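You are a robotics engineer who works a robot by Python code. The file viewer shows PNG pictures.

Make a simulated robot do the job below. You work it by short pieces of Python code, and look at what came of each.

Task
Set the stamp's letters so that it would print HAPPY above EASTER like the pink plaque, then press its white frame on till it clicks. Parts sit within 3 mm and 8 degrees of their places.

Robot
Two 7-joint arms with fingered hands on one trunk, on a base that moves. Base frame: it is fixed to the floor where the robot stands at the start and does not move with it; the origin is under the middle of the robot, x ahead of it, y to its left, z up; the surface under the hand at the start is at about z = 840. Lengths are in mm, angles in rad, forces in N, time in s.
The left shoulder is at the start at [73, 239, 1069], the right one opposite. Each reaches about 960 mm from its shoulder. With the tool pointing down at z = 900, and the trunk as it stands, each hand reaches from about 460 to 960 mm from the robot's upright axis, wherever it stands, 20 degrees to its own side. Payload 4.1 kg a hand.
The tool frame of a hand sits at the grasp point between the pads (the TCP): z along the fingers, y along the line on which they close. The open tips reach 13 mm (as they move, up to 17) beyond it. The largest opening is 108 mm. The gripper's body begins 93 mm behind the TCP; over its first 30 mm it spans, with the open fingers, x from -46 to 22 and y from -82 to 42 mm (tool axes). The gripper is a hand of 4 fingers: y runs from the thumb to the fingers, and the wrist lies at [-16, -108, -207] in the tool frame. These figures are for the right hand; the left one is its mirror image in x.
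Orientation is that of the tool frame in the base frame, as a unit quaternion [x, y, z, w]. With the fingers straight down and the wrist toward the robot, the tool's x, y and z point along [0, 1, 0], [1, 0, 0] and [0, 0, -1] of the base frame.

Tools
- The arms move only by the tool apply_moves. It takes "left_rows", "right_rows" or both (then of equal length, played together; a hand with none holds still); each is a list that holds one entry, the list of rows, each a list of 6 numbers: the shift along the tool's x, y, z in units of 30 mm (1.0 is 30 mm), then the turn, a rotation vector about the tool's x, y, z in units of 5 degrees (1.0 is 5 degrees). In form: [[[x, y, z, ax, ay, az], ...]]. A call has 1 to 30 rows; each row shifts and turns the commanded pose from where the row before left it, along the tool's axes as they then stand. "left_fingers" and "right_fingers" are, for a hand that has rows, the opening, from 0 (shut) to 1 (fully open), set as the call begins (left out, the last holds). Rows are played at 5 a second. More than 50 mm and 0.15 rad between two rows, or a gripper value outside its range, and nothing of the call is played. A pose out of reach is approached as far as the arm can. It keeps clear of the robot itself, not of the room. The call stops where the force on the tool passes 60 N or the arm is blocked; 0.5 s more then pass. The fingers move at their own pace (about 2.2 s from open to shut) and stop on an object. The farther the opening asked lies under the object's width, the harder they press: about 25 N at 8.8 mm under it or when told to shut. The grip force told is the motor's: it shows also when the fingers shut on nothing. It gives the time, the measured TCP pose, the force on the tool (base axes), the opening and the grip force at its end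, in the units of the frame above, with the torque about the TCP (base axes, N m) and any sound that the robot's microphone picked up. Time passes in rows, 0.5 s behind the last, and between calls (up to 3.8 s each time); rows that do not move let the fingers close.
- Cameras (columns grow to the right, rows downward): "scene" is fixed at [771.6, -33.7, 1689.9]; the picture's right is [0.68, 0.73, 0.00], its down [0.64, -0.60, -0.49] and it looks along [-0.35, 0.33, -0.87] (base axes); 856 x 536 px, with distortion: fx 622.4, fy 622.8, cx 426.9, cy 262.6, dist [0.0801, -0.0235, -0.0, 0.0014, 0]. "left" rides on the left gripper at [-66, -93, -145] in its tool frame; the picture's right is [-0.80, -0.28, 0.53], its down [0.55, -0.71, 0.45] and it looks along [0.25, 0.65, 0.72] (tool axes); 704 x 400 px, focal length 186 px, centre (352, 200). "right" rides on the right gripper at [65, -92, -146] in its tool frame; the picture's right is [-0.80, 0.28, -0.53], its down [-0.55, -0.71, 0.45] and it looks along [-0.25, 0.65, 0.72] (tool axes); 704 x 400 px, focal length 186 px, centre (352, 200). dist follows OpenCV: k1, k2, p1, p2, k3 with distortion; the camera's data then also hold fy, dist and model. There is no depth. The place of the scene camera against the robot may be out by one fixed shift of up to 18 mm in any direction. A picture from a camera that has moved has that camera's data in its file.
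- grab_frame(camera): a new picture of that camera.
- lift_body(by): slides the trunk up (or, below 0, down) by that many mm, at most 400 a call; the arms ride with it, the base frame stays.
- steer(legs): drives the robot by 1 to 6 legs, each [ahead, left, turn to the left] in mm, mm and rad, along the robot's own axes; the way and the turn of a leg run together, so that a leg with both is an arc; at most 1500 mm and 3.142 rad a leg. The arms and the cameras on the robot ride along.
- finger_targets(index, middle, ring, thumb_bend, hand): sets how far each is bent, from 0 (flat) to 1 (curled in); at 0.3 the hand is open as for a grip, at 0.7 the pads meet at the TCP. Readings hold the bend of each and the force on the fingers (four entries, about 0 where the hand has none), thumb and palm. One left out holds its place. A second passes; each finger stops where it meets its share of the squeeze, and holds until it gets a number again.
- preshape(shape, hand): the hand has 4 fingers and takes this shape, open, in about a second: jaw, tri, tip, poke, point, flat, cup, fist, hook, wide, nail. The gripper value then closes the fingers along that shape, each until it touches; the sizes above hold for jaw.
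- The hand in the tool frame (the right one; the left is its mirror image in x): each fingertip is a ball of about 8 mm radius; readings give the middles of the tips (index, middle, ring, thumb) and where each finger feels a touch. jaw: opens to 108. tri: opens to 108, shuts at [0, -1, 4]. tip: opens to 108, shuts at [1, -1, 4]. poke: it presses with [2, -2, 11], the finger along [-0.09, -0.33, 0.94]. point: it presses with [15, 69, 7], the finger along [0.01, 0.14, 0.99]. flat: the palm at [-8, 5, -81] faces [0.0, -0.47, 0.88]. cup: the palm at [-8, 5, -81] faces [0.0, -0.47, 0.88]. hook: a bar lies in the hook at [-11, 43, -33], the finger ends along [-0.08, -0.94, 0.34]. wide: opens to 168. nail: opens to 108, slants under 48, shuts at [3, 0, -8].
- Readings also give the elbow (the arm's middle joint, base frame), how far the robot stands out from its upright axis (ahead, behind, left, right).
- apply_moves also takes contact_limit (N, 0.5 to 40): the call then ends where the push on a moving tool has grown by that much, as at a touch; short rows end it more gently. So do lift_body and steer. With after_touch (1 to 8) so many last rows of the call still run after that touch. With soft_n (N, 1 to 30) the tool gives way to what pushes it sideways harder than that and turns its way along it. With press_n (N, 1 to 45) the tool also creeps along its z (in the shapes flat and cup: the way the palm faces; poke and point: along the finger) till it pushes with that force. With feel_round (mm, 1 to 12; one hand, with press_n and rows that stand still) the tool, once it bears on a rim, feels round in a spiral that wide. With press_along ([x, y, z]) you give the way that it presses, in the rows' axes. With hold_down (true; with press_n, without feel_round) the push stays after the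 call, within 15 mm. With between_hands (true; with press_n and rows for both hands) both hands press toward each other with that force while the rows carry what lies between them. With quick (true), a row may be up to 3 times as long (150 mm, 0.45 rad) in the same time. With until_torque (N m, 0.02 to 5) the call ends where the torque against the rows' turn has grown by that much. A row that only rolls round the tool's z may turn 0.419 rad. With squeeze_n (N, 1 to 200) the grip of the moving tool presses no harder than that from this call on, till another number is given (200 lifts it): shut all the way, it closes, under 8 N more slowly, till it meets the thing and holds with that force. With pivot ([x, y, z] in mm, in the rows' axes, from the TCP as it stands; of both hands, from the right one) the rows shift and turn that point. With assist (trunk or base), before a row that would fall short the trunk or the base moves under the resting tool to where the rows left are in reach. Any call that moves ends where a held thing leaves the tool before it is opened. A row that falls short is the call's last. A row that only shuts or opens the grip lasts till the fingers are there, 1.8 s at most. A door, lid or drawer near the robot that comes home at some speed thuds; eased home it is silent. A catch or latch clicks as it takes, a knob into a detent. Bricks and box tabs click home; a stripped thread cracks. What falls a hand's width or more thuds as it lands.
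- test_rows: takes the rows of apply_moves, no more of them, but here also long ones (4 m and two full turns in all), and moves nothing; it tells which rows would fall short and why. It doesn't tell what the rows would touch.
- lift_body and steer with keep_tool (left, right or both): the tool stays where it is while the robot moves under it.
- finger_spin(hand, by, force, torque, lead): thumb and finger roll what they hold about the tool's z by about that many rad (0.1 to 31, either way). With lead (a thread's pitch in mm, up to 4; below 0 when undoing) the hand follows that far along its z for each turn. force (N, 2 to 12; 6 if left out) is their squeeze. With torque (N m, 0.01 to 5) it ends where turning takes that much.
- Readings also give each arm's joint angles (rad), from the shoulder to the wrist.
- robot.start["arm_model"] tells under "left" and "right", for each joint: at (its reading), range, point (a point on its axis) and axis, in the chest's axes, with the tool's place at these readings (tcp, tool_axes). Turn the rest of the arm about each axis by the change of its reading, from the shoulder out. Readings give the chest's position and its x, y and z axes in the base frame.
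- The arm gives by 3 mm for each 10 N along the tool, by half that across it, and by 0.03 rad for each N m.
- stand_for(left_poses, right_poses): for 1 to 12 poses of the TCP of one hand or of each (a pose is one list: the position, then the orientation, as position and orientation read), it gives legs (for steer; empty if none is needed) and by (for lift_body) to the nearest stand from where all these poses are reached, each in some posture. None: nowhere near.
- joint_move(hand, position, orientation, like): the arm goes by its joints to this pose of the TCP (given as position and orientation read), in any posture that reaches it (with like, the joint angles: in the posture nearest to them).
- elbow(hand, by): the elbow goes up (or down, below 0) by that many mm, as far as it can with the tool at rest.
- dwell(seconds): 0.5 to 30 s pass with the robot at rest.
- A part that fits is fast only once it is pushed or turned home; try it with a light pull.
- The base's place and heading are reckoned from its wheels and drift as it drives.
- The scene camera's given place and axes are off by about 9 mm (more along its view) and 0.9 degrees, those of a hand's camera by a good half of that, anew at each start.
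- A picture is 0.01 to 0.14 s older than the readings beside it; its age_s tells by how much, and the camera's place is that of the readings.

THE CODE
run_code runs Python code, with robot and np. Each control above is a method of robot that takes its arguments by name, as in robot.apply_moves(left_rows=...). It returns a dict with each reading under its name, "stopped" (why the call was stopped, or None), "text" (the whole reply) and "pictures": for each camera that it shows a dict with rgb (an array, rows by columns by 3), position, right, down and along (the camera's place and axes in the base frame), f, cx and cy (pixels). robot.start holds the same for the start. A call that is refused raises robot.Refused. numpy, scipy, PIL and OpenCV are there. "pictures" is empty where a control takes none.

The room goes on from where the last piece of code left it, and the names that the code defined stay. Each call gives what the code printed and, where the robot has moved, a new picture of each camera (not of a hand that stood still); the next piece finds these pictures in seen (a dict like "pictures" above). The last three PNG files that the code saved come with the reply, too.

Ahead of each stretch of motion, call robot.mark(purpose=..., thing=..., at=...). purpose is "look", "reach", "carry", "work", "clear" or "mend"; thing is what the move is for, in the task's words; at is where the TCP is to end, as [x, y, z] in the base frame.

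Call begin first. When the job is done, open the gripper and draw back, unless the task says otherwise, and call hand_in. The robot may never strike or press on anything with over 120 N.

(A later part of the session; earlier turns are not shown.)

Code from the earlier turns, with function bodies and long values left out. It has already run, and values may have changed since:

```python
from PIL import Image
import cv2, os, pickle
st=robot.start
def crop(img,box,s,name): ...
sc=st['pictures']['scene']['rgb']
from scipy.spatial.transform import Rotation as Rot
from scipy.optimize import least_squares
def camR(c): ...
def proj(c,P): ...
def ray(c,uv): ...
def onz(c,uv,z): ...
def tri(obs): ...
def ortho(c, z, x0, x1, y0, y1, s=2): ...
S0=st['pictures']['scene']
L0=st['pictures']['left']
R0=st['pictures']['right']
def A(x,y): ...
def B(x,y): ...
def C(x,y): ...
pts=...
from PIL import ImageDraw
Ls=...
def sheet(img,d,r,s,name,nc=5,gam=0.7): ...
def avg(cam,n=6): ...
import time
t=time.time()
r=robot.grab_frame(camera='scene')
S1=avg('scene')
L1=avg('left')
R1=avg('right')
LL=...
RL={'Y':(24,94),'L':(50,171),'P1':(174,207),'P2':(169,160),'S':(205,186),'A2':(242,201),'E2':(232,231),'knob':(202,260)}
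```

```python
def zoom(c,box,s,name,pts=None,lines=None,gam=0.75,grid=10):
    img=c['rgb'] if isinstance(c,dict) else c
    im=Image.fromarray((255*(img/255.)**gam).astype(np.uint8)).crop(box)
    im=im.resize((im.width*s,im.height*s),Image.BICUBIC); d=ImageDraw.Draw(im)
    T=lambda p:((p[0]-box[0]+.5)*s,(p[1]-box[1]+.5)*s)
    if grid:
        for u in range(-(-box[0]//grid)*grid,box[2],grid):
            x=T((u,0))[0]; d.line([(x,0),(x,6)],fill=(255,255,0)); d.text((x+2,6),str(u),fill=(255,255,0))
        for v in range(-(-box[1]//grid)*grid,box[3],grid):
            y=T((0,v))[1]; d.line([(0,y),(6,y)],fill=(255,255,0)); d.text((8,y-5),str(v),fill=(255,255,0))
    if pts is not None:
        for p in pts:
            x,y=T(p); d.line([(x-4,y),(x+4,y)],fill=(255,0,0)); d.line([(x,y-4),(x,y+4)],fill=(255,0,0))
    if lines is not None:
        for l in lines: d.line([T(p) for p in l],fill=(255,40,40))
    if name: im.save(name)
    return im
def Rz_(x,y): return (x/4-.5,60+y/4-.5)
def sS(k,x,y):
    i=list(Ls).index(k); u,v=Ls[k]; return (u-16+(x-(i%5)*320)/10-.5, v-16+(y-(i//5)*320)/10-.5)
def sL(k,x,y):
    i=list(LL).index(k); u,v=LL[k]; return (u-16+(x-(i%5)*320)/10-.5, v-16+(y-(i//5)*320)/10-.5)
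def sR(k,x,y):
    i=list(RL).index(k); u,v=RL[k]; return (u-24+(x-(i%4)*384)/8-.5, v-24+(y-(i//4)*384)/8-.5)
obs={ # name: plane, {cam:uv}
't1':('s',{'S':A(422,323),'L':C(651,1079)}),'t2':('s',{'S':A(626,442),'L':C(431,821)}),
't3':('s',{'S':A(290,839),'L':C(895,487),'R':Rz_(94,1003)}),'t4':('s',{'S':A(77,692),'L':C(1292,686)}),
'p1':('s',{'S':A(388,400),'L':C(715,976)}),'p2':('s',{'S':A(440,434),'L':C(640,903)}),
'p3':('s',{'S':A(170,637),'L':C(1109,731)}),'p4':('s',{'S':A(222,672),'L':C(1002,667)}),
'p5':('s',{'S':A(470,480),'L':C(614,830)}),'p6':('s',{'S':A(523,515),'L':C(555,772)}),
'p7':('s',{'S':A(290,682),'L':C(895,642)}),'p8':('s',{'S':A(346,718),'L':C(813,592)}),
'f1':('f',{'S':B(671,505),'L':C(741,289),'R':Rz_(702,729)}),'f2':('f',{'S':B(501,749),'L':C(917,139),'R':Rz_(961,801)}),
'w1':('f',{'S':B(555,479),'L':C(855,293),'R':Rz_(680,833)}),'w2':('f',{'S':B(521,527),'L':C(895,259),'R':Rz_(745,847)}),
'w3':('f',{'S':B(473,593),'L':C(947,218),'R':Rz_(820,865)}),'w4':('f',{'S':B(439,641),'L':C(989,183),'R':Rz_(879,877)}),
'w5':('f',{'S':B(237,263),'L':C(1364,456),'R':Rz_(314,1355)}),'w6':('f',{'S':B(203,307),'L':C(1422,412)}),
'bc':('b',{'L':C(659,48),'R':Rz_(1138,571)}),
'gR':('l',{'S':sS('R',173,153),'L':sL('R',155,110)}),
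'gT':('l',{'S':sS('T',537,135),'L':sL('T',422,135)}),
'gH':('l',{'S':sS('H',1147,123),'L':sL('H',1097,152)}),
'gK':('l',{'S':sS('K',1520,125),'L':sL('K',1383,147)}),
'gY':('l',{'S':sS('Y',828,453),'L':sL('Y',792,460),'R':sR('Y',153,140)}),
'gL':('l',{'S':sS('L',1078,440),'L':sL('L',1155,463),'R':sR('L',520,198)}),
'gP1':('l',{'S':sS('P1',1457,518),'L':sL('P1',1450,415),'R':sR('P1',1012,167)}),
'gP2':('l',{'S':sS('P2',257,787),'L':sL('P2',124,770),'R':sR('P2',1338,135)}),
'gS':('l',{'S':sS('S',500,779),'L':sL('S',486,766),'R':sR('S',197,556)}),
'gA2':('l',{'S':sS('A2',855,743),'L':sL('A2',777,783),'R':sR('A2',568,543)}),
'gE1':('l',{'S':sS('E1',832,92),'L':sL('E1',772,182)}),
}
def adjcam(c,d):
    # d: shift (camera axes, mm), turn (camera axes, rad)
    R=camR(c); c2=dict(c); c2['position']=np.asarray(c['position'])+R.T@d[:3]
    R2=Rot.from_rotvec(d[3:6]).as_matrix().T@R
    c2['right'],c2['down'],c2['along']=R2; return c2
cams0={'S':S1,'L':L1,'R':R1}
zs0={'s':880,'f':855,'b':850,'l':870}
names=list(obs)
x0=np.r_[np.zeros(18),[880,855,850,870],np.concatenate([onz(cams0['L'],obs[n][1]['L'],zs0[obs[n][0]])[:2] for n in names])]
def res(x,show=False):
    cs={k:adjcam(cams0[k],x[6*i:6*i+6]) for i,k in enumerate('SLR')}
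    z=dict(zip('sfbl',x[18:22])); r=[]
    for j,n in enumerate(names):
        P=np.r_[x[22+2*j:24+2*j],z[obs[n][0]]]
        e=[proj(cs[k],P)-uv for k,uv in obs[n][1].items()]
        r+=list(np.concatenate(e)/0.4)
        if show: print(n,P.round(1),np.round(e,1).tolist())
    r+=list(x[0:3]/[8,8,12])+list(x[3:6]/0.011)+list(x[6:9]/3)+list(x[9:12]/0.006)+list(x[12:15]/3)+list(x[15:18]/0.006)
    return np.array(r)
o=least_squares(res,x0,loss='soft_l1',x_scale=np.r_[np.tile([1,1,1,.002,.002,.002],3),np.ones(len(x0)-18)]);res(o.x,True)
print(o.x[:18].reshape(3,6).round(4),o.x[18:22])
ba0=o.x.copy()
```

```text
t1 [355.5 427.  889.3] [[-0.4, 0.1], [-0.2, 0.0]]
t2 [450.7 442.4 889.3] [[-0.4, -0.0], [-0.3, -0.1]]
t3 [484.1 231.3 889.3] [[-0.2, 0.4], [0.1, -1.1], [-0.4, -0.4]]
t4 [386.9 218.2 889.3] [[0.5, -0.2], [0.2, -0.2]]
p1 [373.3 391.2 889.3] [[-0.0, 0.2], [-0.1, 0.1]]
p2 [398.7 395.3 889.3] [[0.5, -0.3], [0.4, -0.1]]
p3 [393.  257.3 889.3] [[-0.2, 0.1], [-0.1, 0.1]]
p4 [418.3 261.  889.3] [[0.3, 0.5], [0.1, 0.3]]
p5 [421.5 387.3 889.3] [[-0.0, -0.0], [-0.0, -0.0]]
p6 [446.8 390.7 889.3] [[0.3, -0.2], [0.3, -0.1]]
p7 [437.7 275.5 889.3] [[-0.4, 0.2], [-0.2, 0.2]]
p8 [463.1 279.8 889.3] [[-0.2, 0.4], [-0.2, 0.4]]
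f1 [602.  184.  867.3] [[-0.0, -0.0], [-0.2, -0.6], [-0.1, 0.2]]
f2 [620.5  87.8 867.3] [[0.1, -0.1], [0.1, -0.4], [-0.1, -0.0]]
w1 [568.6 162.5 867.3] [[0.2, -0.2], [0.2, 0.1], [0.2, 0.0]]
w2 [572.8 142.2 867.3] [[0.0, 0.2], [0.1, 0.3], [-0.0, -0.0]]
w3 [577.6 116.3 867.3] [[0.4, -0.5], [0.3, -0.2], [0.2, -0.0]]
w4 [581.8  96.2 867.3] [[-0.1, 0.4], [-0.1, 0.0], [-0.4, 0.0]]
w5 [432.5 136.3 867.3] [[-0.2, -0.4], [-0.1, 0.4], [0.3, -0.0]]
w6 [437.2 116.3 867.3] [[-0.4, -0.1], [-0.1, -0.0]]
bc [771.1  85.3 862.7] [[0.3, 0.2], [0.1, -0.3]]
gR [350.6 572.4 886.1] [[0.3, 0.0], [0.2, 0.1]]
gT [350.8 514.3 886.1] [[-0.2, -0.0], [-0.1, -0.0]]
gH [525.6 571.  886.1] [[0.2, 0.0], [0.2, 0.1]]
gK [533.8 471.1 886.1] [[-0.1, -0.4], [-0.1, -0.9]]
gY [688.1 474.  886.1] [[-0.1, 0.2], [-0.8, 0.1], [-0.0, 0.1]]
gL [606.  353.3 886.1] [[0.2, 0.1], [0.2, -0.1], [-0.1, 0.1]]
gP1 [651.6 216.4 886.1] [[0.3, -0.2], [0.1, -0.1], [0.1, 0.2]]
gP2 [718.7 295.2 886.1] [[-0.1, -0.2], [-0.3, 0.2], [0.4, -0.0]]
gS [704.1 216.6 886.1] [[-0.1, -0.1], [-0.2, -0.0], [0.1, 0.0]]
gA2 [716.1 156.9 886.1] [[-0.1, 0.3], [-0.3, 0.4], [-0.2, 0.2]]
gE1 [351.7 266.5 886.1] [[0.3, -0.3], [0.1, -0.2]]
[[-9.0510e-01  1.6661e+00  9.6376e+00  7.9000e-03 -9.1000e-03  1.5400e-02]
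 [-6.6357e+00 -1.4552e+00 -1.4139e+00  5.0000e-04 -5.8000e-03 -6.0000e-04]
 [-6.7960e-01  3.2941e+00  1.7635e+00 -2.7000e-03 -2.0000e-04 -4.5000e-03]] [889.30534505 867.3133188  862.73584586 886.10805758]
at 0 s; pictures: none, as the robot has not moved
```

```python
Sc=adjcam(S1,ba0[:6]); Lc=adjcam(L1,ba0[6:12]); Rc=adjcam(R1,ba0[12:18])
def patch(c,P,r=20,s=8,yaw=0.):
    g=(np.arange(2*r*s)+.5)/s-r
    a,b=np.meshgrid(-g,-g,indexing='ij')
    X=P[0]+a*np.cos(yaw)-b*np.sin(yaw); Y=P[1]+a*np.sin(yaw)+b*np.cos(yaw)
    uv=proj(c,np.stack([X,Y,np.full_like(X,P[2])],-1)).astype(np.float32)
    return cv2.remap(c['rgb'],uv[...,0],uv[...,1],cv2.INTER_CUBIC)
def tiles(ims,labels,name,nc=5,gam=.7,cross=True):
    H,W=ims[0].shape[:2]; n=len(ims)
    out=Image.new('RGB',(nc*W,((n+nc-1)//nc)*H))
    for i,(im,l) in enumerate(zip(ims,labels)):
        t=Image.fromarray((255*(im/255.)**gam).astype(np.uint8)); d=ImageDraw.Draw(t); d.text((4,4),l,fill=(255,255,0))
        if cross: d.line([(W/2-5,H/2),(W/2+5,H/2)],fill=(255,0,0)); d.line([(W/2,H/2-5),(W/2,H/2+5)],fill=(255,0,0))
        out.paste(t,((i%nc)*W,(i//nc)*H))
    out.save(name)
gc={'R':(180,112),'T':(490,123),'E1':(788,125),'H':(1147,123),'K':(1462,122),'F':(190,440),'A1':(505,447),'Y':(828,450),'L':(1145,450),'P1':(1457,455),'P2':(187,767),'S':(500,779),'A2':(808,785),'E2':(1122,797)}
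LP={k:onz(Sc,sS(k,*v),886.1) for k,v in gc.items()}
tiles([patch(Sc,P) for P in LP.values()],[f'{k} {P[:2].round(1)}' for k,P in LP.items()],'a.png')
Image.fromarray(ortho(Sc,886,290,800,50,660,2)).save('b.png')
zoom(S1,(310,430,450,536),8,'c.png',pts=[proj(Sc,np.array(st['right_position'])+Rot.from_quat(st['right_orientation']).apply(t)) for t in st['right_fingertips']])
```

```text
at 0 s; pictures: a.png, b.png, c.png
```

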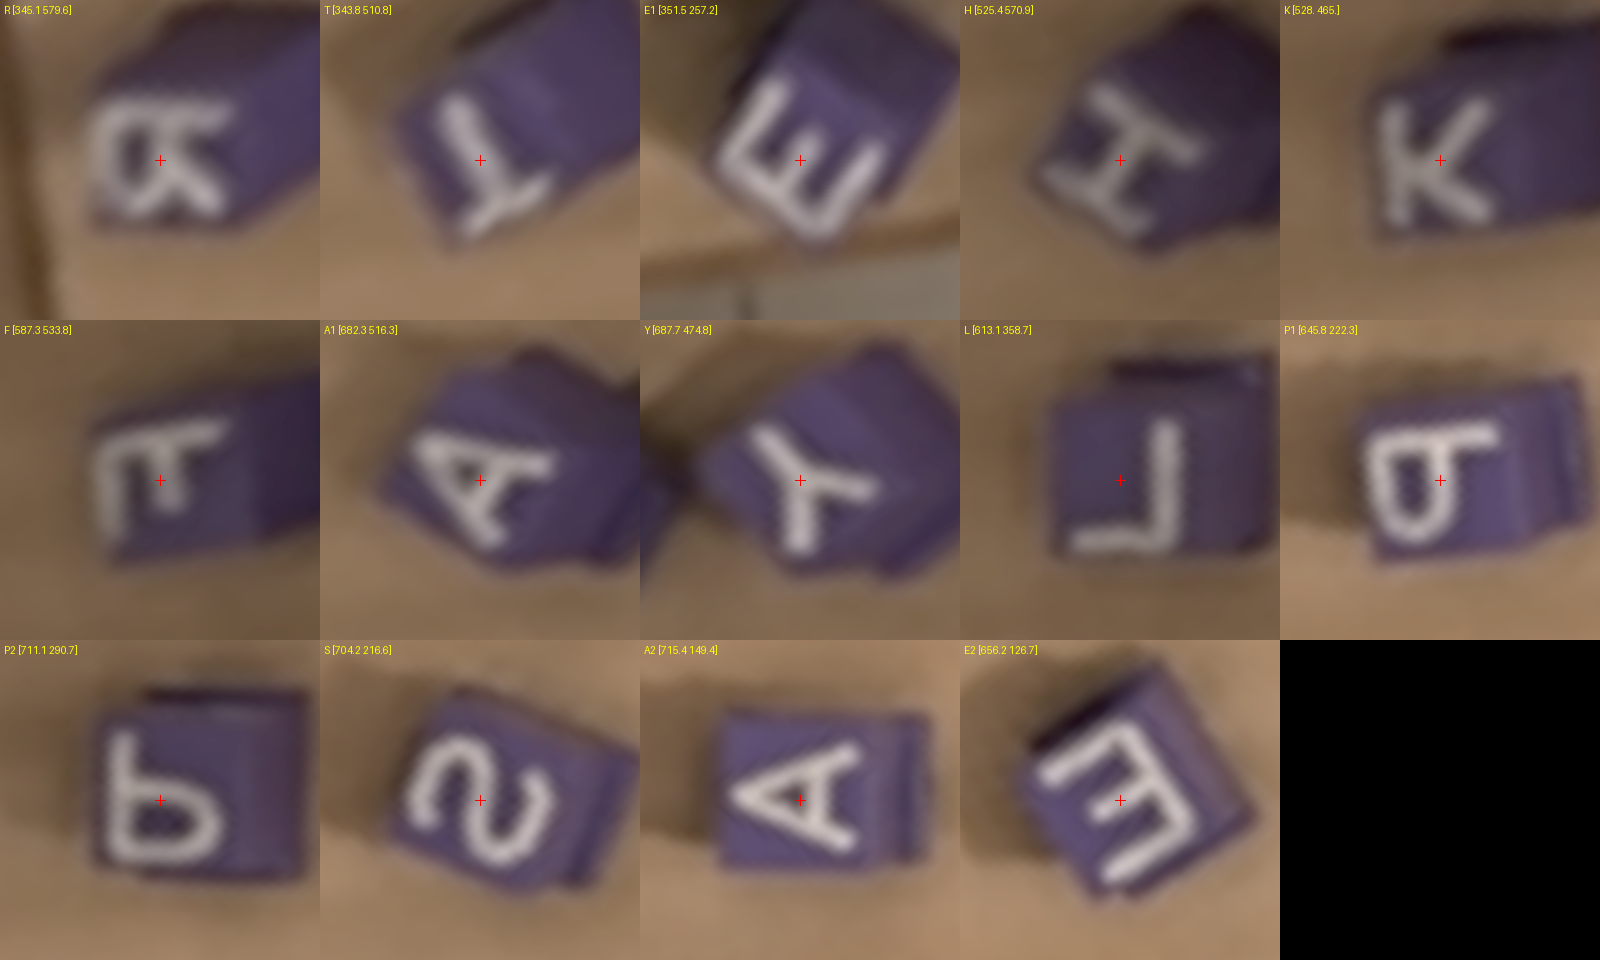

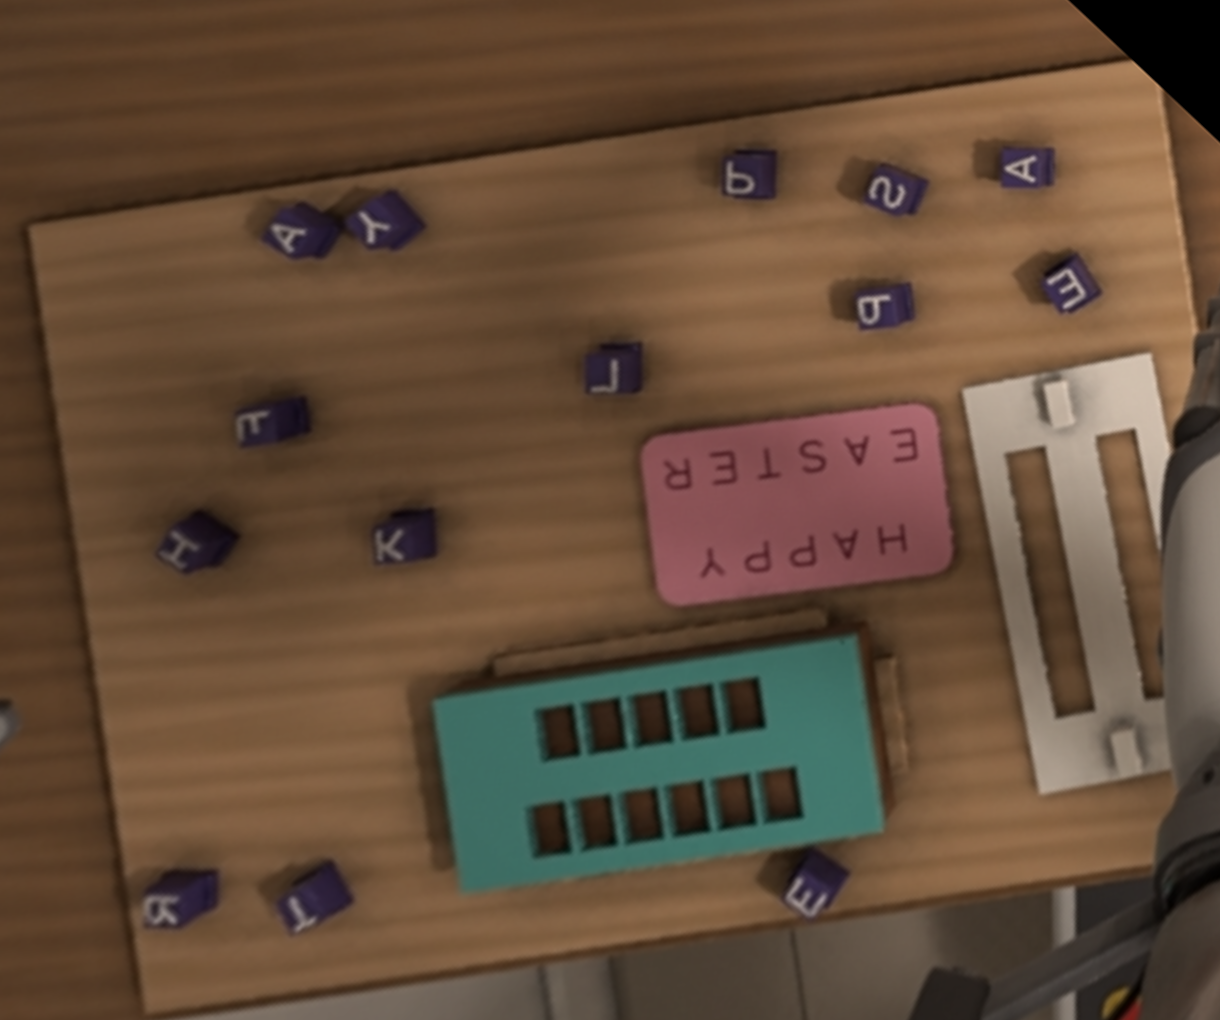

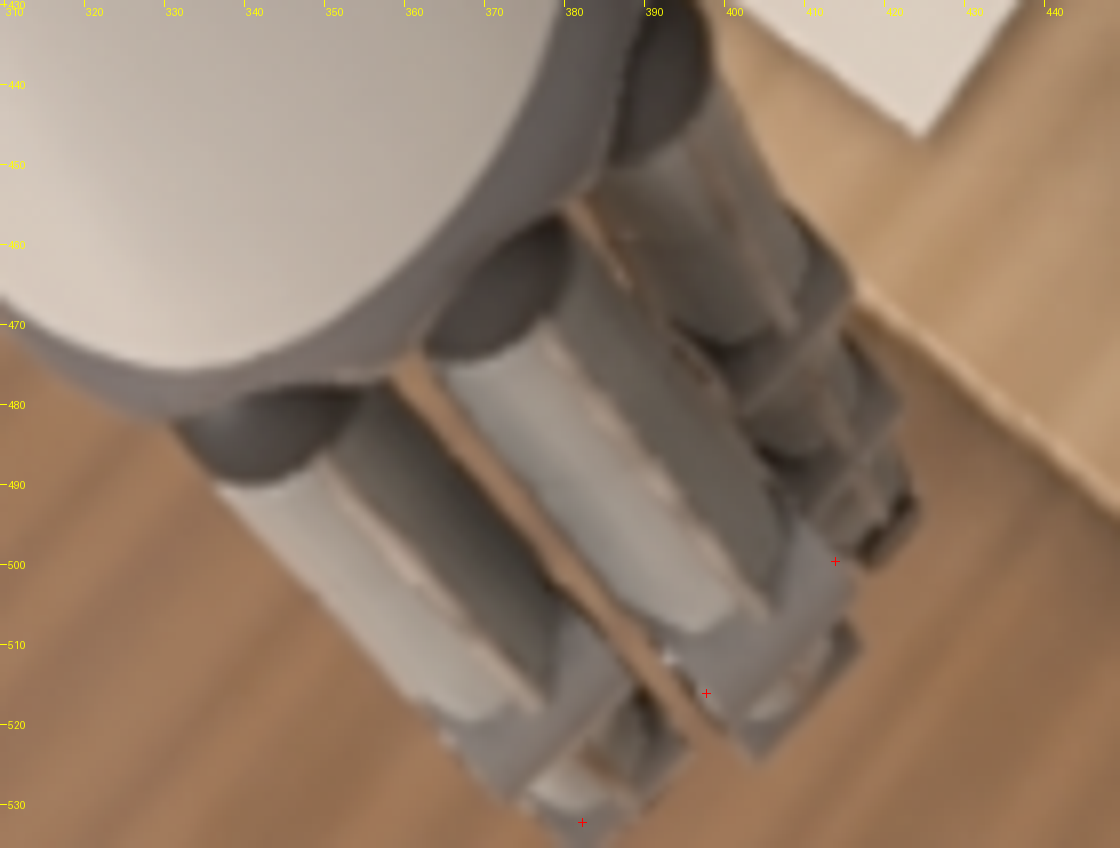

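```python
for n,uv,z in [('wall-table L1',(650,62),850),('wall-table L2',(850,152),850),('table edge1',(530,70),850),('table edge2',(300,310),850),('table edge3',(85,530),850),('far edge1',(850,352),850),('far edge2',(765,530),850),
               ('skirt1',(275,97),0),('skirt2',(420,183),0),('base',(165,445),250),('base2',(315,280),250)]:
    print(n,onz(Sc,uv,z).round())
zoom(S1,(0,0,856,536),2,'a.png',grid=50)
AM=st['arm_model']
def fk(side,q,full=False):
    m=AM[side]; R=np.eye(3); t=np.zeros(3); P=[];Ax=[]
    for i in range(7):
        a=np.array(m['axis'][i]);a=a/np.linalg.norm(a);p=np.array(m['point'][i])
        P.append(R@p+t);Ax.append(R@a)
        th=q[i]-m['at'][i];K=np.array([[0,-a[2],a[1]],[a[2],0,-a[0]],[-a[1],a[0],0]])
        Ri=np.eye(3)+np.sin(th)*K+(1-np.cos(th))*K@K
        t=R@(p-Ri@p)+t; R=R@Ri
    tcp=R@np.array(m['tcp'])+t; Rt=R@np.array(m['tool_axes']).T
    return (tcp,Rt,np.array(P),np.array(Ax)) if full else (tcp,Rt)
def Rdown(yaw):
    c,s=np.cos(yaw),np.sin(yaw)
    return np.array([[-s,c,0],[c,s,0],[0,0,-1.]]).T
def ik(side,p,R,q0,it=80,mid=0.02):
    rg=np.array(AM[side]['range']); lo=rg[:,0]+.04;hi=rg[:,1]-.04; q=np.clip(np.array(q0,float),lo,hi)
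    for i in range(it):
        t,Rt,P,Ax=fk(side,q,True)
        e=np.r_[(p-t)/300,Rot.from_matrix(R@Rt.T).as_rotvec()]
        J=np.r_[np.cross(Ax,t-P).T/300,Ax.T]
        u=(q-(lo+hi)/2)/((hi-lo)/2)
        g=-mid*u**5*5*(i<it-10)
        W=np.ones(7)
        for rep in range(2):
            Jw=J*W; Ji=Jw.T@np.linalg.inv(Jw@Jw.T+1e-3*np.eye(6))
            dq=W*(Ji@e+(np.eye(7)-Ji@Jw)@g)
            W=np.where(((q>=hi-1e-6)&(dq>0))|((q<=lo+1e-6)&(dq<0)),0,W)
        dq*=min(1,.3/max(np.abs(dq).max(),1e-9)); q=np.clip(q+dq,lo,hi)
    t,Rt=fk(side,q)
    return q,np.linalg.norm(p-t),np.linalg.norm(Rot.from_matrix(R@Rt.T).as_rotvec())
print(fk('left',st['left_joint angles']))
```

```text
wall-table L1 [398. 864. 850.]
wall-table L2 [747. 917. 850.]
table edge1 [257. 697. 850.]
table edge2 [347.  93. 850.]
table edge3 [ 400. -273.  850.]
far edge1 [921. 600. 850.]
far edge2 [965. 320. 850.]
skirt1 [-823.  685.   -0.]
skirt2 [-175.  799.    0.]
base [  98. -237.  250.]
base2 [  2. 265. 250.]
(array([461.9433893 , 481.58843472,  40.50413552]), array([[-6.08283645e-04,  1.00000622e+00,  4.84036043e-03],
       [ 1.00000136e+00,  6.14323432e-04,  2.71938474e-03],
       [ 2.71942317e-03,  4.84042382e-03, -1.00000771e+00]]))
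at 0 s; pictures: a.png
```

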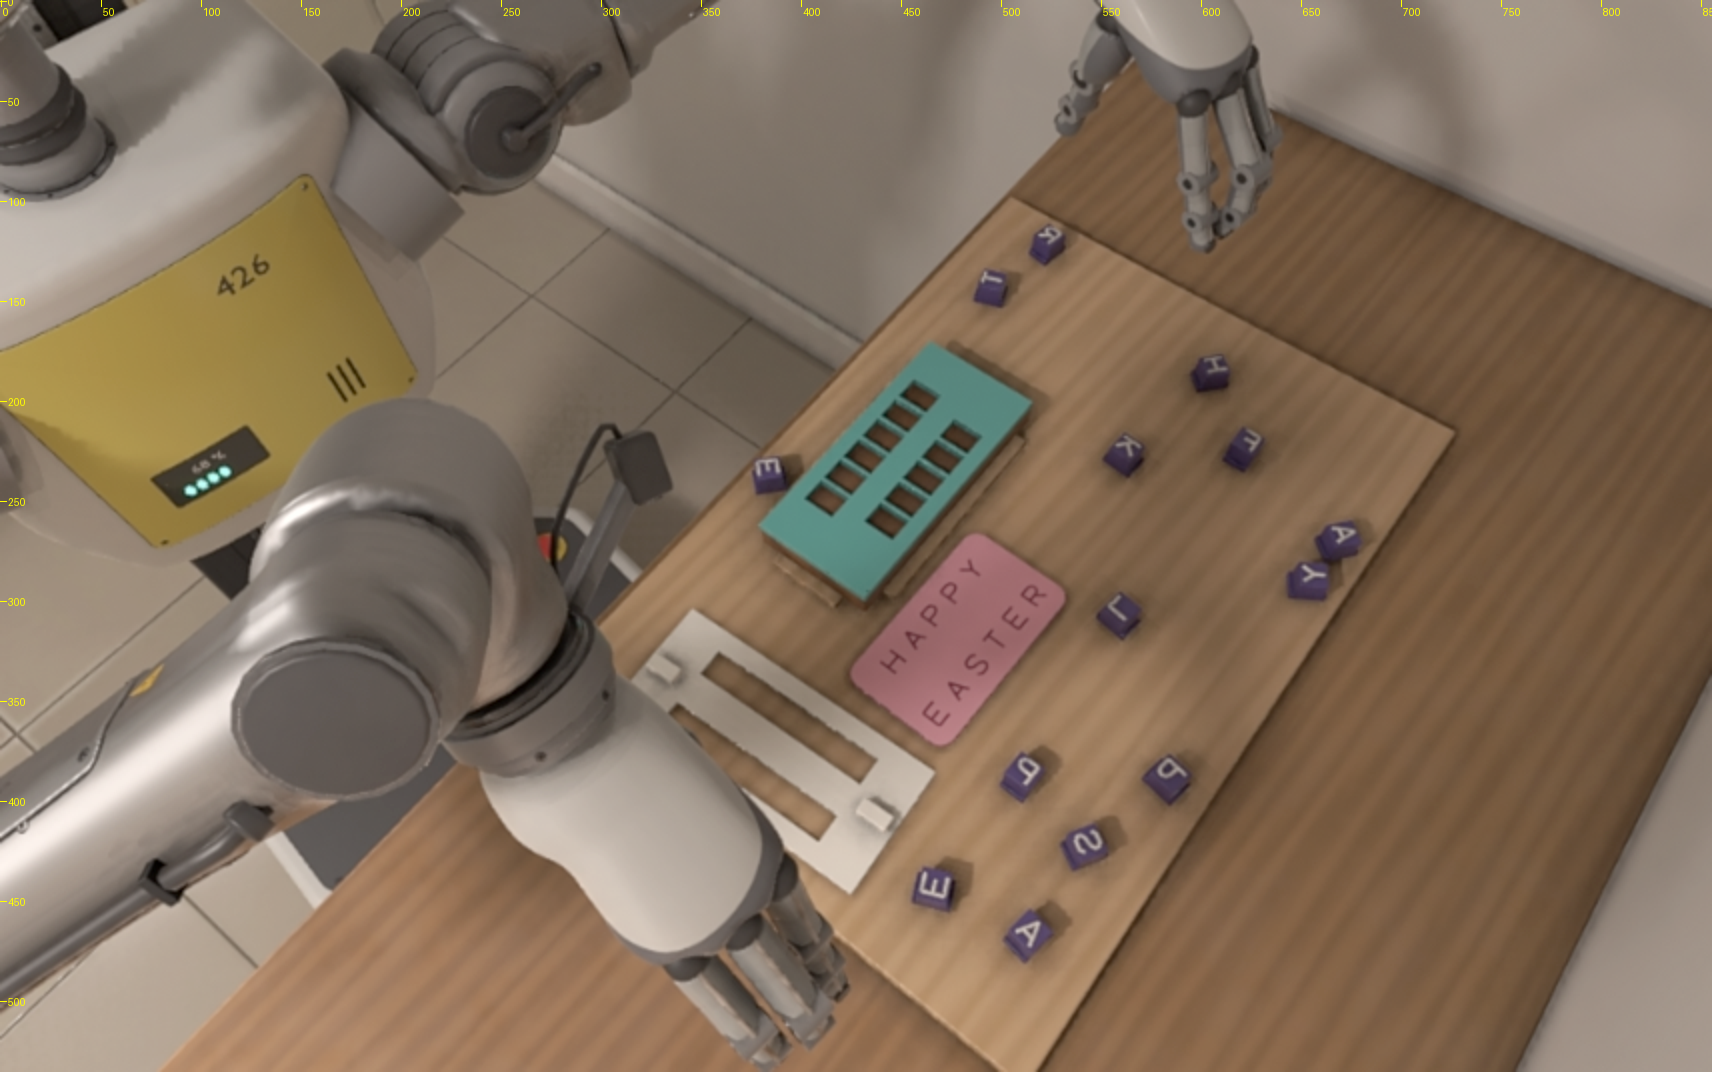

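```python
LY={'R':90,'T':-152,'E1':-127,'H':59,'A1':57,'Y':-138,'P1':96,'P2':179,'S':68,'A2':88,'E2':32.6}
targets={k:np.r_[LP[k][:2],884] for k in LY}
targets.update({'sTL':np.array([434,380,905.]),'sTR':np.array([448,288,905.]),'sBL':np.array([387,384,905.]),'sBR':np.array([405,270,905.]),'kFar':np.array([594,131,880.]),'kNear':np.array([420,97,880.]),'kL':np.array([405,420,905.]),'kR':np.array([432,240,905.])})
def toChest(p,R,base):
    bx,by,bh,cz=base; Rb=Rot.from_euler('z',bh).as_matrix()
    return Rb.T@(p-np.array([bx,by,cz])),Rb.T@R
def ymap(side,base,tg):
    ys=np.arange(-180,181,15)
    print(side,base); print('      ',''.join(f'{y:5d}' for y in ys))
    for k,p in tg.items():
        row={}
        for seq in (ys[12:],ys[12::-1]):
            q=np.array(AM[side]['at'])
            for y in seq:
                q,ep,er=ik(side,*toChest(p,Rdown(np.radians(y)),base),q,it=40)
                rg=np.array(AM[side]['range']); mg=np.minimum(q-rg[:,0],rg[:,1]-q).min()
                row[y]=f'{mg:5.1f}' if ep<1 and er<.01 else '    .'
        print(f'{k:6s}',''.join(row[y] for y in ys))
t=time.time()
ymap('left',(3,2,0,1066),targets);ymap('right',(3,2,0,1066),targets);print(time.time()-t)
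```

```text
left (3, 2, 0, 1066)
        -180 -165 -150 -135 -120 -105  -90  -75  -60  -45  -30  -15    0   15   30   45   60   75   90  105  120  135  150  165  180
R        0.1  0.1  0.1  0.2  0.2  0.3  0.3  0.4  0.4  0.5  0.4  0.3  0.2  0.1  0.0    .    .    .  0.1  0.1  0.1    .  0.0    .    .
T        0.1  0.1  0.2  0.3  0.3  0.3  0.4  0.4  0.3  0.2  0.2  0.1    .    .    .    .    .    .    .    .    .    .    .    .    .
E1       0.0  0.1  0.1  0.2  0.2  0.1    .    .    .    .    .    .    .    .    .    .    .    .    .    .    .    .    .    .    .
H        0.0  0.0  0.0  0.1  0.1  0.2  0.3  0.4  0.6  0.7  0.7  0.6  0.5  0.4  0.4  0.4  0.4  0.3  0.2  0.2  0.2  0.1  0.0    .    .
A1         .    .    .    .    .    .  0.2  0.4  0.5  0.7  0.9  0.9  0.8  0.8  0.7  0.6  0.5  0.4  0.3  0.3  0.2  0.2  0.1    .    .
Y          .    .    .    .    .  0.1  0.3  0.4  0.6  0.8  0.9  0.8  0.8  0.7  0.7  0.5  0.4  0.3  0.3  0.3  0.3  0.2  0.1  0.0    .
P1       0.1  0.1  0.2  0.3  0.4  0.5  0.7  0.7  0.6  0.5  0.4  0.4  0.4  0.4  0.4  0.4  0.4  0.4  0.2  0.1  0.0  0.0    .    .    .
P2         .    .    .  0.0  0.2  0.3  0.5  0.7  0.8  0.8  0.7  0.7  0.6  0.6  0.5  0.4  0.4  0.3  0.3  0.3  0.2  0.1  0.0    .    .
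S          .    .  0.0  0.1  0.3  0.4  0.6  0.8  0.9  0.7  0.7  0.6  0.6  0.5  0.5  0.4  0.4  0.4  0.4  0.2  0.1  0.0  0.0    .    .
A2         .    .    .  0.2  0.3  0.5  0.7  0.8  0.9  0.8  0.7  0.7  0.6  0.5  0.4  0.4  0.4  0.4  0.3  0.3  0.2  0.0    .    .    .
E2       0.0  0.1  0.2  0.3  0.4  0.6  0.8  0.7  0.6  0.5  0.5  0.4  0.4  0.5  0.4  0.4  0.4  0.3  0.2  0.1  0.0  0.0    .    .    .
sTL      0.2  0.2  0.2  0.3  0.4  0.4  0.4  0.3  0.2  0.1  0.0    .    .    .    .    .    .    .  0.1    .    .    .    .    .    .
sTR        .    .  0.0  0.1  0.1  0.2  0.2  0.3  0.1  0.0    .    .    .    .    .    .    .    .    .    .    .    .    .    .    .
sBL      0.2  0.2  0.2  0.3  0.4  0.3  0.3  0.2  0.1  0.0    .    .    .    .    .    .    .    .    .    .    .    .    .    .    .
sBR        .  0.0  0.1  0.1  0.2  0.2  0.2  0.1    .    .    .    .    .    .    .    .    .    .    .    .    .    .    .    .    .
kFar     0.2  0.2  0.3  0.4  0.5  0.7  0.6  0.5  0.4  0.3  0.3  0.2  0.2  0.2  0.3  0.3  0.3  0.2  0.1  0.0  0.0    .    .    .    .
kNear      .    .    .    .    .    .    .    .    .    .    .    .    .    .    .    .    .    .    .    .    .    .    .    .    .
kL       0.1  0.1  0.2  0.3  0.4  0.5  0.4  0.3  0.2  0.1  0.0    .    .    .    .    .    .    .    .  0.0    .    .    .    .    .
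kR         .    .    .  0.1  0.1  0.2  0.2  0.2    .    .    .    .    .    .    .    .    .    .    .    .    .    .    .    .    .
right (3, 2, 0, 1066)
        -180 -165 -150 -135 -120 -105  -90  -75  -60  -45  -30  -15    0   15   30   45   60   75   90  105  120  135  150  165  180
R          .    .    .    .    .    .    .    .    .    .    .    .    .    .    .    .    .    .    .    .    .    .    .    .    .
T          .    .    .    .    .    .    .    .    .    .    .    .    .    .    .    .    .    .    .    .    .    .    .    .    .
E1       0.4  0.3  0.2  0.2  0.1  0.1  0.1  0.1  0.2  0.2  0.3  0.3  0.4  0.4  0.5  0.6  0.6  0.7  0.1    .    .  0.3  0.3  0.2  0.1
H          .    .    .    .    .    .    .    .    .    .    .    .    .    .    .    .    .    .    .    .    .    .    .    .    .
A1         .    .    .    .    .    .    .    .    .    .    .    .    .    .    .    .    .    .    .    .    .    .    .    .    .
Y          .    .    .    .    .    .    .    .    .    .    .    .    .    .    .    .    .    .    .    .    .    .    .    .    .
P1         .    .    .    .    .    .    .    .    .  0.2  0.3  0.4  0.5  0.6  0.6  0.3    .    .    .    .    .    .    .    .    .
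P2         .    .    .    .    .    .    .    .    .    .    .    .    .  0.2  0.2    .    .    .    .    .    .    .    .    .    .
S          .    .    .    .    .    .    .    .    .    .  0.2  0.4  0.5  0.5  0.4  0.0    .    .    .    .    .    .    .    .    .
A2         .    .    .    .    .    .    .    .    .  0.3  0.5  0.6  0.6  0.7  0.4    .    .    .    .    .    .    .    .    .    .
E2         .    .    .    .    .    .    .  0.2  0.3  0.5  0.6  0.7  0.7  0.8  0.7  0.3    .    .    .  0.1  0.1  0.0    .    .    .
sTL        .    .    .    .    .    .    .    .    .    .    .  0.0  0.1  0.2  0.3  0.3  0.4  0.1    .    .    .  0.0    .    .    .
sTR      0.1    .    .    .    .    .    .    .  0.1  0.2  0.2  0.3  0.4  0.5  0.5  0.6  0.6  0.2    .    .    .  0.3  0.2  0.1    .
sBL        .    .    .    .    .    .    .    .    .    .    .    .  0.1  0.2  0.3  0.3  0.4  0.3    .    .    .    .    .    .    .
sBR      0.3  0.2  0.1  0.0  0.0  0.0  0.1  0.1  0.2  0.2  0.3  0.3  0.4  0.5  0.5  0.6  0.6  0.4    .    .    .  0.3  0.2  0.2  0.1
kFar     0.0    .    .    .    .  0.0  0.1  0.3  0.4  0.5  0.6  0.6  0.7  0.8  0.9  0.5  0.1    .    .  0.1  0.2  0.1  0.1  0.0    .
kNear    0.6  0.5  0.4  0.4  0.3  0.4  0.4  0.4  0.5  0.5  0.6  0.6  0.5  0.4  0.4  0.4  0.5  0.3    .    .  0.3  0.3  0.2  0.1  0.0
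kL         .    .    .    .    .    .    .    .    .    .    .    .    .  0.1  0.2  0.2  0.3  0.1    .    .    .    .    .    .    .
kR       0.4  0.3  0.1  0.1  0.0  0.1  0.1  0.2  0.2  0.3  0.4  0.4  0.5  0.6  0.6  0.7  0.7  0.3    .    .    .  0.3  0.2  0.1  0.1
36.71952843666077
at 0 s; pictures: none, as the robot has not moved
```

```python
tg={k:targets[k] for k in ['R','T','E1','H','Y','P1','P2','A2','sTL','sTR','sBL','sBR','kFar','kNear','kL']}
ymap('left',(3,2,0,1316),tg);ymap('left',(-130,0,0,1216),tg)
print(os.cpu_count())
try:
    import numba; print('numba')
except Exception as e: print(e)
```

```text
left (3, 2, 0, 1316)
        -180 -165 -150 -135 -120 -105  -90  -75  -60  -45  -30  -15    0   15   30   45   60   75   90  105  120  135  150  165  180
R        0.3  0.4  0.4  0.4  0.5  0.5  0.6  0.6  0.7  0.6  0.6  0.5  0.4  0.4  0.3  0.3  0.4  0.4  0.3  0.3  0.3  0.3  0.3  0.4  0.4
T        0.5  0.5  0.5  0.5  0.6  0.6  0.7  0.6  0.5  0.4  0.4  0.3  0.3  0.2  0.2  0.2  0.3  0.3  0.3  0.2  0.2  0.1  0.1  0.2  0.3
E1         .    .    .    .    .    .    .    .    .    .    .    .    .    .    .    .    .    .    .    .    .    .    .    .    .
H        0.1  0.2  0.2  0.2  0.3  0.4  0.5  0.6  0.8  0.9  0.9  0.8  0.7  0.7  0.7  0.7  0.5  0.3  0.2  0.2  0.3  0.4  0.4  0.3  0.2
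Y          .    .    .    .    .    .    .  0.6  0.8  1.0  1.2  1.1  1.0  1.0  0.8  0.7  0.5  0.4  0.3  0.2  0.2  0.2    .    .    .
P1       0.2  0.3  0.3  0.4  0.6  0.7  0.9  1.0  0.8  0.8  0.7  0.7  0.7  0.6  0.4  0.3  0.1  0.1  0.1  0.1  0.1  0.1  0.1  0.1    .
P2         .    .    .    .    .  0.5  0.7  0.9  1.1  1.1  1.0  0.9  0.9  0.8  0.6  0.5  0.3  0.2  0.1  0.1  0.2  0.2    .    .    .
A2         .    .    .    .    .  0.6  0.9  1.1  1.1  1.0  1.0  1.0  0.9  0.7  0.5  0.4  0.2  0.1  0.1  0.1    .    .    .    .    .
sTL      0.4  0.5  0.5  0.6  0.6  0.6  0.5  0.4  0.3  0.3  0.3  0.2  0.2  0.2  0.2  0.2  0.1  0.2  0.2  0.1  0.0  0.0    .    .  0.0
sTR        .    .    .    .    .    .    .    .    .    .    .    .    .    .    .    .    .    .    .    .    .    .    .    .    .
sBL      0.5  0.6  0.7  0.8  0.8  0.8  0.7  0.5  0.3  0.3  0.2  0.2  0.1  0.1  0.1  0.1  0.1  0.2  0.2  0.1  0.0    .    .    .    .
sBR        .    .    .    .    .    .    .    .    .    .    .    .    .    .    .    .    .    .    .    .    .    .    .    .    .
kFar     0.3  0.4  0.5  0.6  0.7  0.9  0.8  0.7  0.6  0.6  0.6  0.6  0.6  0.4  0.3  0.1  0.1  0.1  0.1    .    .    .    .    .    .
kNear      .    .    .    .    .    .    .    .    .    .    .    .    .    .    .    .    .    .    .    .    .    .    .    .    .
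kL       0.4  0.5  0.5  0.6  0.6  0.6  0.5  0.4  0.4  0.3  0.3  0.2  0.2  0.2  0.2  0.2  0.2  0.2  0.2  0.1  0.1  0.0  0.0  0.0  0.1
left (-130, 0, 0, 1216)
        -180 -165 -150 -135 -120 -105  -90  -75  -60  -45  -30  -15    0   15   30   45   60   75   90  105  120  135  150  165  180
R        0.2  0.2  0.2  0.2  0.3  0.3  0.4  0.6  0.7  0.8  0.7  0.6  0.5  0.5  0.4  0.4  0.4  0.3  0.3  0.2  0.2  0.0    .    .    .
T        0.3  0.3  0.3  0.3  0.4  0.4  0.5  0.7  0.7  0.6  0.5  0.4  0.3  0.3  0.3  0.3  0.3  0.2  0.2  0.2  0.0    .    .    .    .
E1         .    .    .    .    .    .    .    .    .    .    .    .    .    .    .    .    .    .    .    .    .    .    .    .    .
H          .    .    .    .    .    .    .  0.4  0.6  0.8  1.0  1.1  1.0  0.9  0.8  0.7  0.5  0.4  0.3  0.2  0.2  0.2  0.2    .    .
Y          .    .    .    .    .    .    .    .    .    .  0.3  0.8  0.9  1.0  0.9  0.8  0.7  0.5    .    .    .    .    .    .    .
P1         .    .    .    .    .    .  0.5  0.8  1.0  1.1  1.1  1.0  0.9  0.7  0.6  0.4  0.3  0.2  0.2  0.2    .    .    .    .    .
P2         .    .    .    .    .    .    .    .    .  0.7  0.9  1.0  1.0  0.9  0.8  0.6  0.5  0.4    .    .    .    .    .    .    .
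A2         .    .    .    .    .    .    .    .    .  0.8  0.9  0.9  0.9  0.8  0.7  0.6  0.4    .    .    .    .    .    .    .    .
sTL      0.2  0.3  0.3  0.3  0.4  0.5  0.7  0.7  0.6  0.5  0.4  0.4  0.3  0.3  0.3  0.3  0.2  0.2  0.2  0.0    .    .    .    .    .
sTR      0.3  0.3  0.3  0.4  0.5  0.7  0.7  0.6  0.5  0.4  0.4  0.3  0.3  0.3  0.3  0.3  0.2  0.2  0.1    .    .    .    .    .    .
sBL      0.3  0.3  0.3  0.4  0.5  0.6  0.7  0.6  0.5  0.4  0.3  0.2  0.2  0.2  0.2  0.2  0.2  0.2  0.2    .    .    .    .    .    .
sBR      0.3  0.4  0.4  0.5  0.6  0.6  0.5  0.4  0.3  0.3  0.2  0.2  0.2  0.2  0.2  0.2  0.2  0.1    .    .    .    .    .    .    .
kFar       .    .    .    .  0.4  0.6  0.8  1.0  1.0  0.9  0.9  0.8  0.7  0.6  0.4  0.3  0.2  0.2  0.3  0.2  0.2    .    .    .    .
kNear      .    .    .    .    .    .    .    .    .    .    .    .    .    .    .    .    .    .    .    .    .    .    .    .    .
kL       0.2  0.3  0.3  0.3  0.4  0.5  0.6  0.7  0.6  0.5  0.4  0.3  0.3  0.3  0.3  0.3  0.3  0.2  0.2  0.1    .    .    .    .    .
2
No module named 'numba'
at 0 s; pictures: none, as the robot has not moved
```

```python
def pose(r,side): return np.array(r[side+'_position'],float),Rot.from_quat(r[side+'_orientation']).as_matrix()
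def rows_from(p0,R0,poses):
    rows=[]
    for p,R in poses:
        rows.append([float(v) for v in np.r_[R0.T@(p-p0)/30,Rot.from_matrix(R0.T@R).as_rotvec()/np.radians(5)]]); p0,R0=p,R
    return rows
def emu(p,R,base):
    pc,Rc_=toChest(np.asarray(p,float),R,base); return pc+np.array([3,2,1066.]),Rc_
def testseq(side,base,seq):
    p0,R0=pose(st,side); ps=[]; y0=0; pp=None
    for p,y in seq:
        n=int(abs(y-y0)//120)+1
        for i in range(1,n+1):
            pi=p if pp is None else pp+(p-pp)*i/n
            ps.append(emu(pi,Rdown(np.radians(y0+(y-y0)*i/n)),base))
        y0=y;pp=p
    return robot.test_rows(**{side+'_rows':[rows_from(p0,R0,ps)]})
r=testseq('left',(-100,0,0,1216),[(targets['T'],-62),(targets['sBL'],98.5),(targets['Y'],-48),(targets['sTL'],98.5)])
print(r)
r=testseq('left',(-100,0,0,1216),[(targets['T'],-152),(targets['sBL'],8.5),(targets['E1'],-127),(targets['sBR'],8.5)])
print(r['text'])
```

```text
{'stopped': None, 'text': 'every row is in reach\nleft fingertips at the last pose, as now bent (base frame): [[536.0, 444.0, 752.0], [517.0, 442.0, 752.0], [499.0, 439.0, 756.0], [538.0, 321.0, 754.0]]', 'every row is in reach': '', 'left fingertips at the last pose, as now bent (base frame)': [[536.0, 444.0, 752.0], [517.0, 442.0, 752.0], [499.0, 439.0, 756.0], [538.0, 321.0, 754.0]], 'pictures': {}}
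every row is in reach
left fingertips at the last pose, as now bent (base frame): [[569.0, 272.0, 752.0], [567.0, 291.0, 752.0], [564.0, 309.0, 756.0], [446.0, 270.0, 754.0]]
at 0 s; pictures: scene
```

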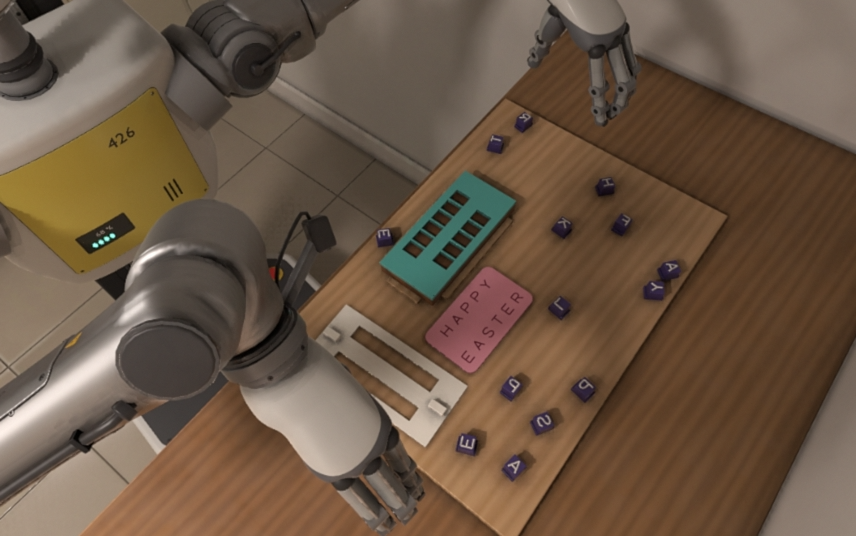

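```python
SC=np.array([419.3,329.7]);SY=np.radians(8.6)
def slot(row,i,z=905):
    n=5 if row==0 else 6
    u=23.5 if row==0 else -23.5; v=((n-1)/2-i)*22.8
    return np.r_[SC+u*np.array([np.cos(SY),np.sin(SY)])+v*np.array([-np.sin(SY),np.cos(SY)]),z]
SLOT={'Y':(0,0),'P1':(0,1),'P2':(0,2),'A1':(0,3),'H':(0,4),'R':(1,0),'E1':(1,1),'T':(1,2),'S':(1,3),'A2':(1,4),'E2':(1,5)}
plan=[('H',0),('Y',90),('P2',-90),('T',0),('E1',0),('R',0),('A1',0),('P1',0),('S',0),('A2',0),('E2',0)]
def wrap(a): return (a+180)%360-180
def short(r):
    t=r['text']; return t.split('\nleft fingertips')[0].split('\nright fingertips')[0][:330]
for base in [(3,2,0,1216),(3,2,0,1316),(-60,0,0,1216),(-60,0,0,1266),(-100,0,0,1166),(-100,0,0,1216)]:
    print('==',base)
    for k,g in plan+[('P2',90),('T',90)]:
        seq=[(targets[k],wrap(LY[k]+g)),(slot(*SLOT[k]),8.6+g)]
        r=testseq('left',base,seq)
        if 'every row' not in r['text']: print(k,g,short(r))
```

```text
== (3, 2, 0, 1216)
Y 90 left hand would fall short: row 3 (row 3: joint 6, 7 at its end (1 is at the shoulder); short by 8.0 mm and 0.07 rad; another posture of the arm reaches the last pose; with assist the robot looks for a place from which the rows are in reach)
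T 0 left hand would fall short: row 4 (row 4: joint 3, 4 at its end (1 is at the shoulder); short by 20.0 mm and 0.297 rad; another posture of the arm reaches the last pose; with assist the robot looks for a place from which the rows are in reach)
E1 0 left hand would fall short: row 1, 2, 3, 4 (row 1: joint 1, 4 at its end (1 is at the shoulder); short by 232.0 mm and 0.576 rad; another posture of the arm reaches the last pose; with assist the robot looks for a place from which the rows are in reach)
S 0 left hand would fall short: row 2 (row 2: the arm would meet the robot's body; short by 38.0 mm and 0.122 rad; another posture of the arm reaches the last pose; with assist the robot looks for a place from which the rows are in reach)
A2 0 left hand would fall short: row 2 (row 2: the arm would meet the robot's body; short by 30.0 mm and 0.122 rad; the last pose is in reach with the trunk moved by -50.0 mm; with assist the robot looks for a place from which the rows are in reach)
E2 0 left hand would fall short: row 2 (row 2: the arm would meet the robot's body; short by 34.0 mm and 0.052 rad; the last pose is in reach with the trunk moved by -50.0 mm; with assist the robot looks for a place from which the rows are in reach)
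P2 90 left hand would fall short: row 3 (row 3: joint 6, 7 at its end (1 is at the shoulder); short by 17.0 mm and 0.209 rad; another posture of the arm reaches the last pose; with assist the robot looks for a place from which the rows are in reach)
T 90 left hand would fall short: row 2, 3 (row 2: joint 4 at its end (1 is at the shoulder); short by 5.0 mm and 0.052 rad; another posture of the arm reaches the last pose; with assist the robot looks for a place from which the rows are in reach)
== (3, 2, 0, 1316)
E1 0 left hand would fall short: row 1, 2, 3, 4 (row 1: joint 1, 4 at its end (1 is at the shoulder); short by 280.0 mm and 0.576 rad; another posture of the arm reaches the last pose; with assist the robot looks for a place from which the rows are in reach)
P2 90 left hand would fall short: row 3 (row 3: the arm would meet the robot's body; short by 3.0 mm and 0.035 rad; another posture of the arm reaches the last pose; with assist the robot looks for a place from which the rows are in reach)
== (-60, 0, 0, 1216)
E1 0 left hand would fall short: row 1, 2, 3, 4 (row 1: joint 1 at its end (1 is at the shoulder); short by 56.0 mm and 0.14 rad; another posture of the arm reaches the last pose; with assist the robot looks for a place from which the rows are in reach)
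P2 90 left hand would fall short: row 1, 3 (row 1: the arm is stretched; short by 6.0 mm and 0.017 rad; another posture of the arm reaches the last pose; with assist the robot looks for a place from which the rows are in reach)
T 90 left hand would fall short: row 3 (row 3: joint 6, 7 at its end (1 is at the shoulder); short by 11.0 mm and 0.14 rad; another posture of the arm reaches the last pose; with assist the robot looks for a place from which the rows are in reach)
== (-60, 0, 0, 1266)
P2 90 left hand would fall short: row 1, 3 (row 1: the arm is stretched; short by 18.0 mm and 0.052 rad; another posture of the arm reaches the last pose; with assist the robot looks for a place from which the rows are in reach)
T 90 left hand would fall short: row 3 (row 3: the arm would meet the robot's body; short by 12.0 mm and 0.175 rad; another posture of the arm reaches the last pose; with assist the robot looks for a place from which the rows are in reach)
== (-100, 0, 0, 1166)
A2 0 left hand would fall short: row 1 (row 1: the arm is stretched; short by 9.0 mm and 0.017 rad; another posture of the arm reaches the last pose; with assist the robot looks for a place from which the rows are in reach)
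P2 90 left hand would fall short: row 1, 2 (row 1: the arm is stretched; short by 36.0 mm and 0.105 rad; another posture of the arm reaches the last pose; with assist the robot looks for a place from which the rows are in reach)
T 90 left hand would fall short: row 3 (row 3: joint 6, 7 at its end (1 is at the shoulder); short by 6.0 mm and 0.087 rad; another posture of the arm reaches the last pose; with assist the robot looks for a place from which the rows are in reach)
== (-100, 0, 0, 1216)
Y 90 left hand would fall short: row 1 (row 1: the arm is stretched; short by 7.0 mm and 0.017 rad; another posture of the arm reaches the last pose; with assist the robot looks for a place from which the rows are in reach)
A2 0 left hand would fall short: row 1 (row 1: the arm is stretched; short by 16.0 mm and 0.035 rad; another posture of the arm reaches the last pose; with assist the robot looks for a place from which the rows are in reach)
P2 90 left hand would fall short: row 1, 2 (row 1: the arm is stretched; short by 47.0 mm and 0.14 rad; another posture of the arm reaches the last pose; with assist the robot looks for a place from which the rows are in reach)
T 90 left hand would fall short: row 3 (row 3: joint 6, 7 at its end (1 is at the shoulder); short by 5.0 mm and 0.07 rad; another posture of the arm reaches the last pose; with assist the robot looks for a place from which the rows are in reach)
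at 0 s; pictures: scene
```

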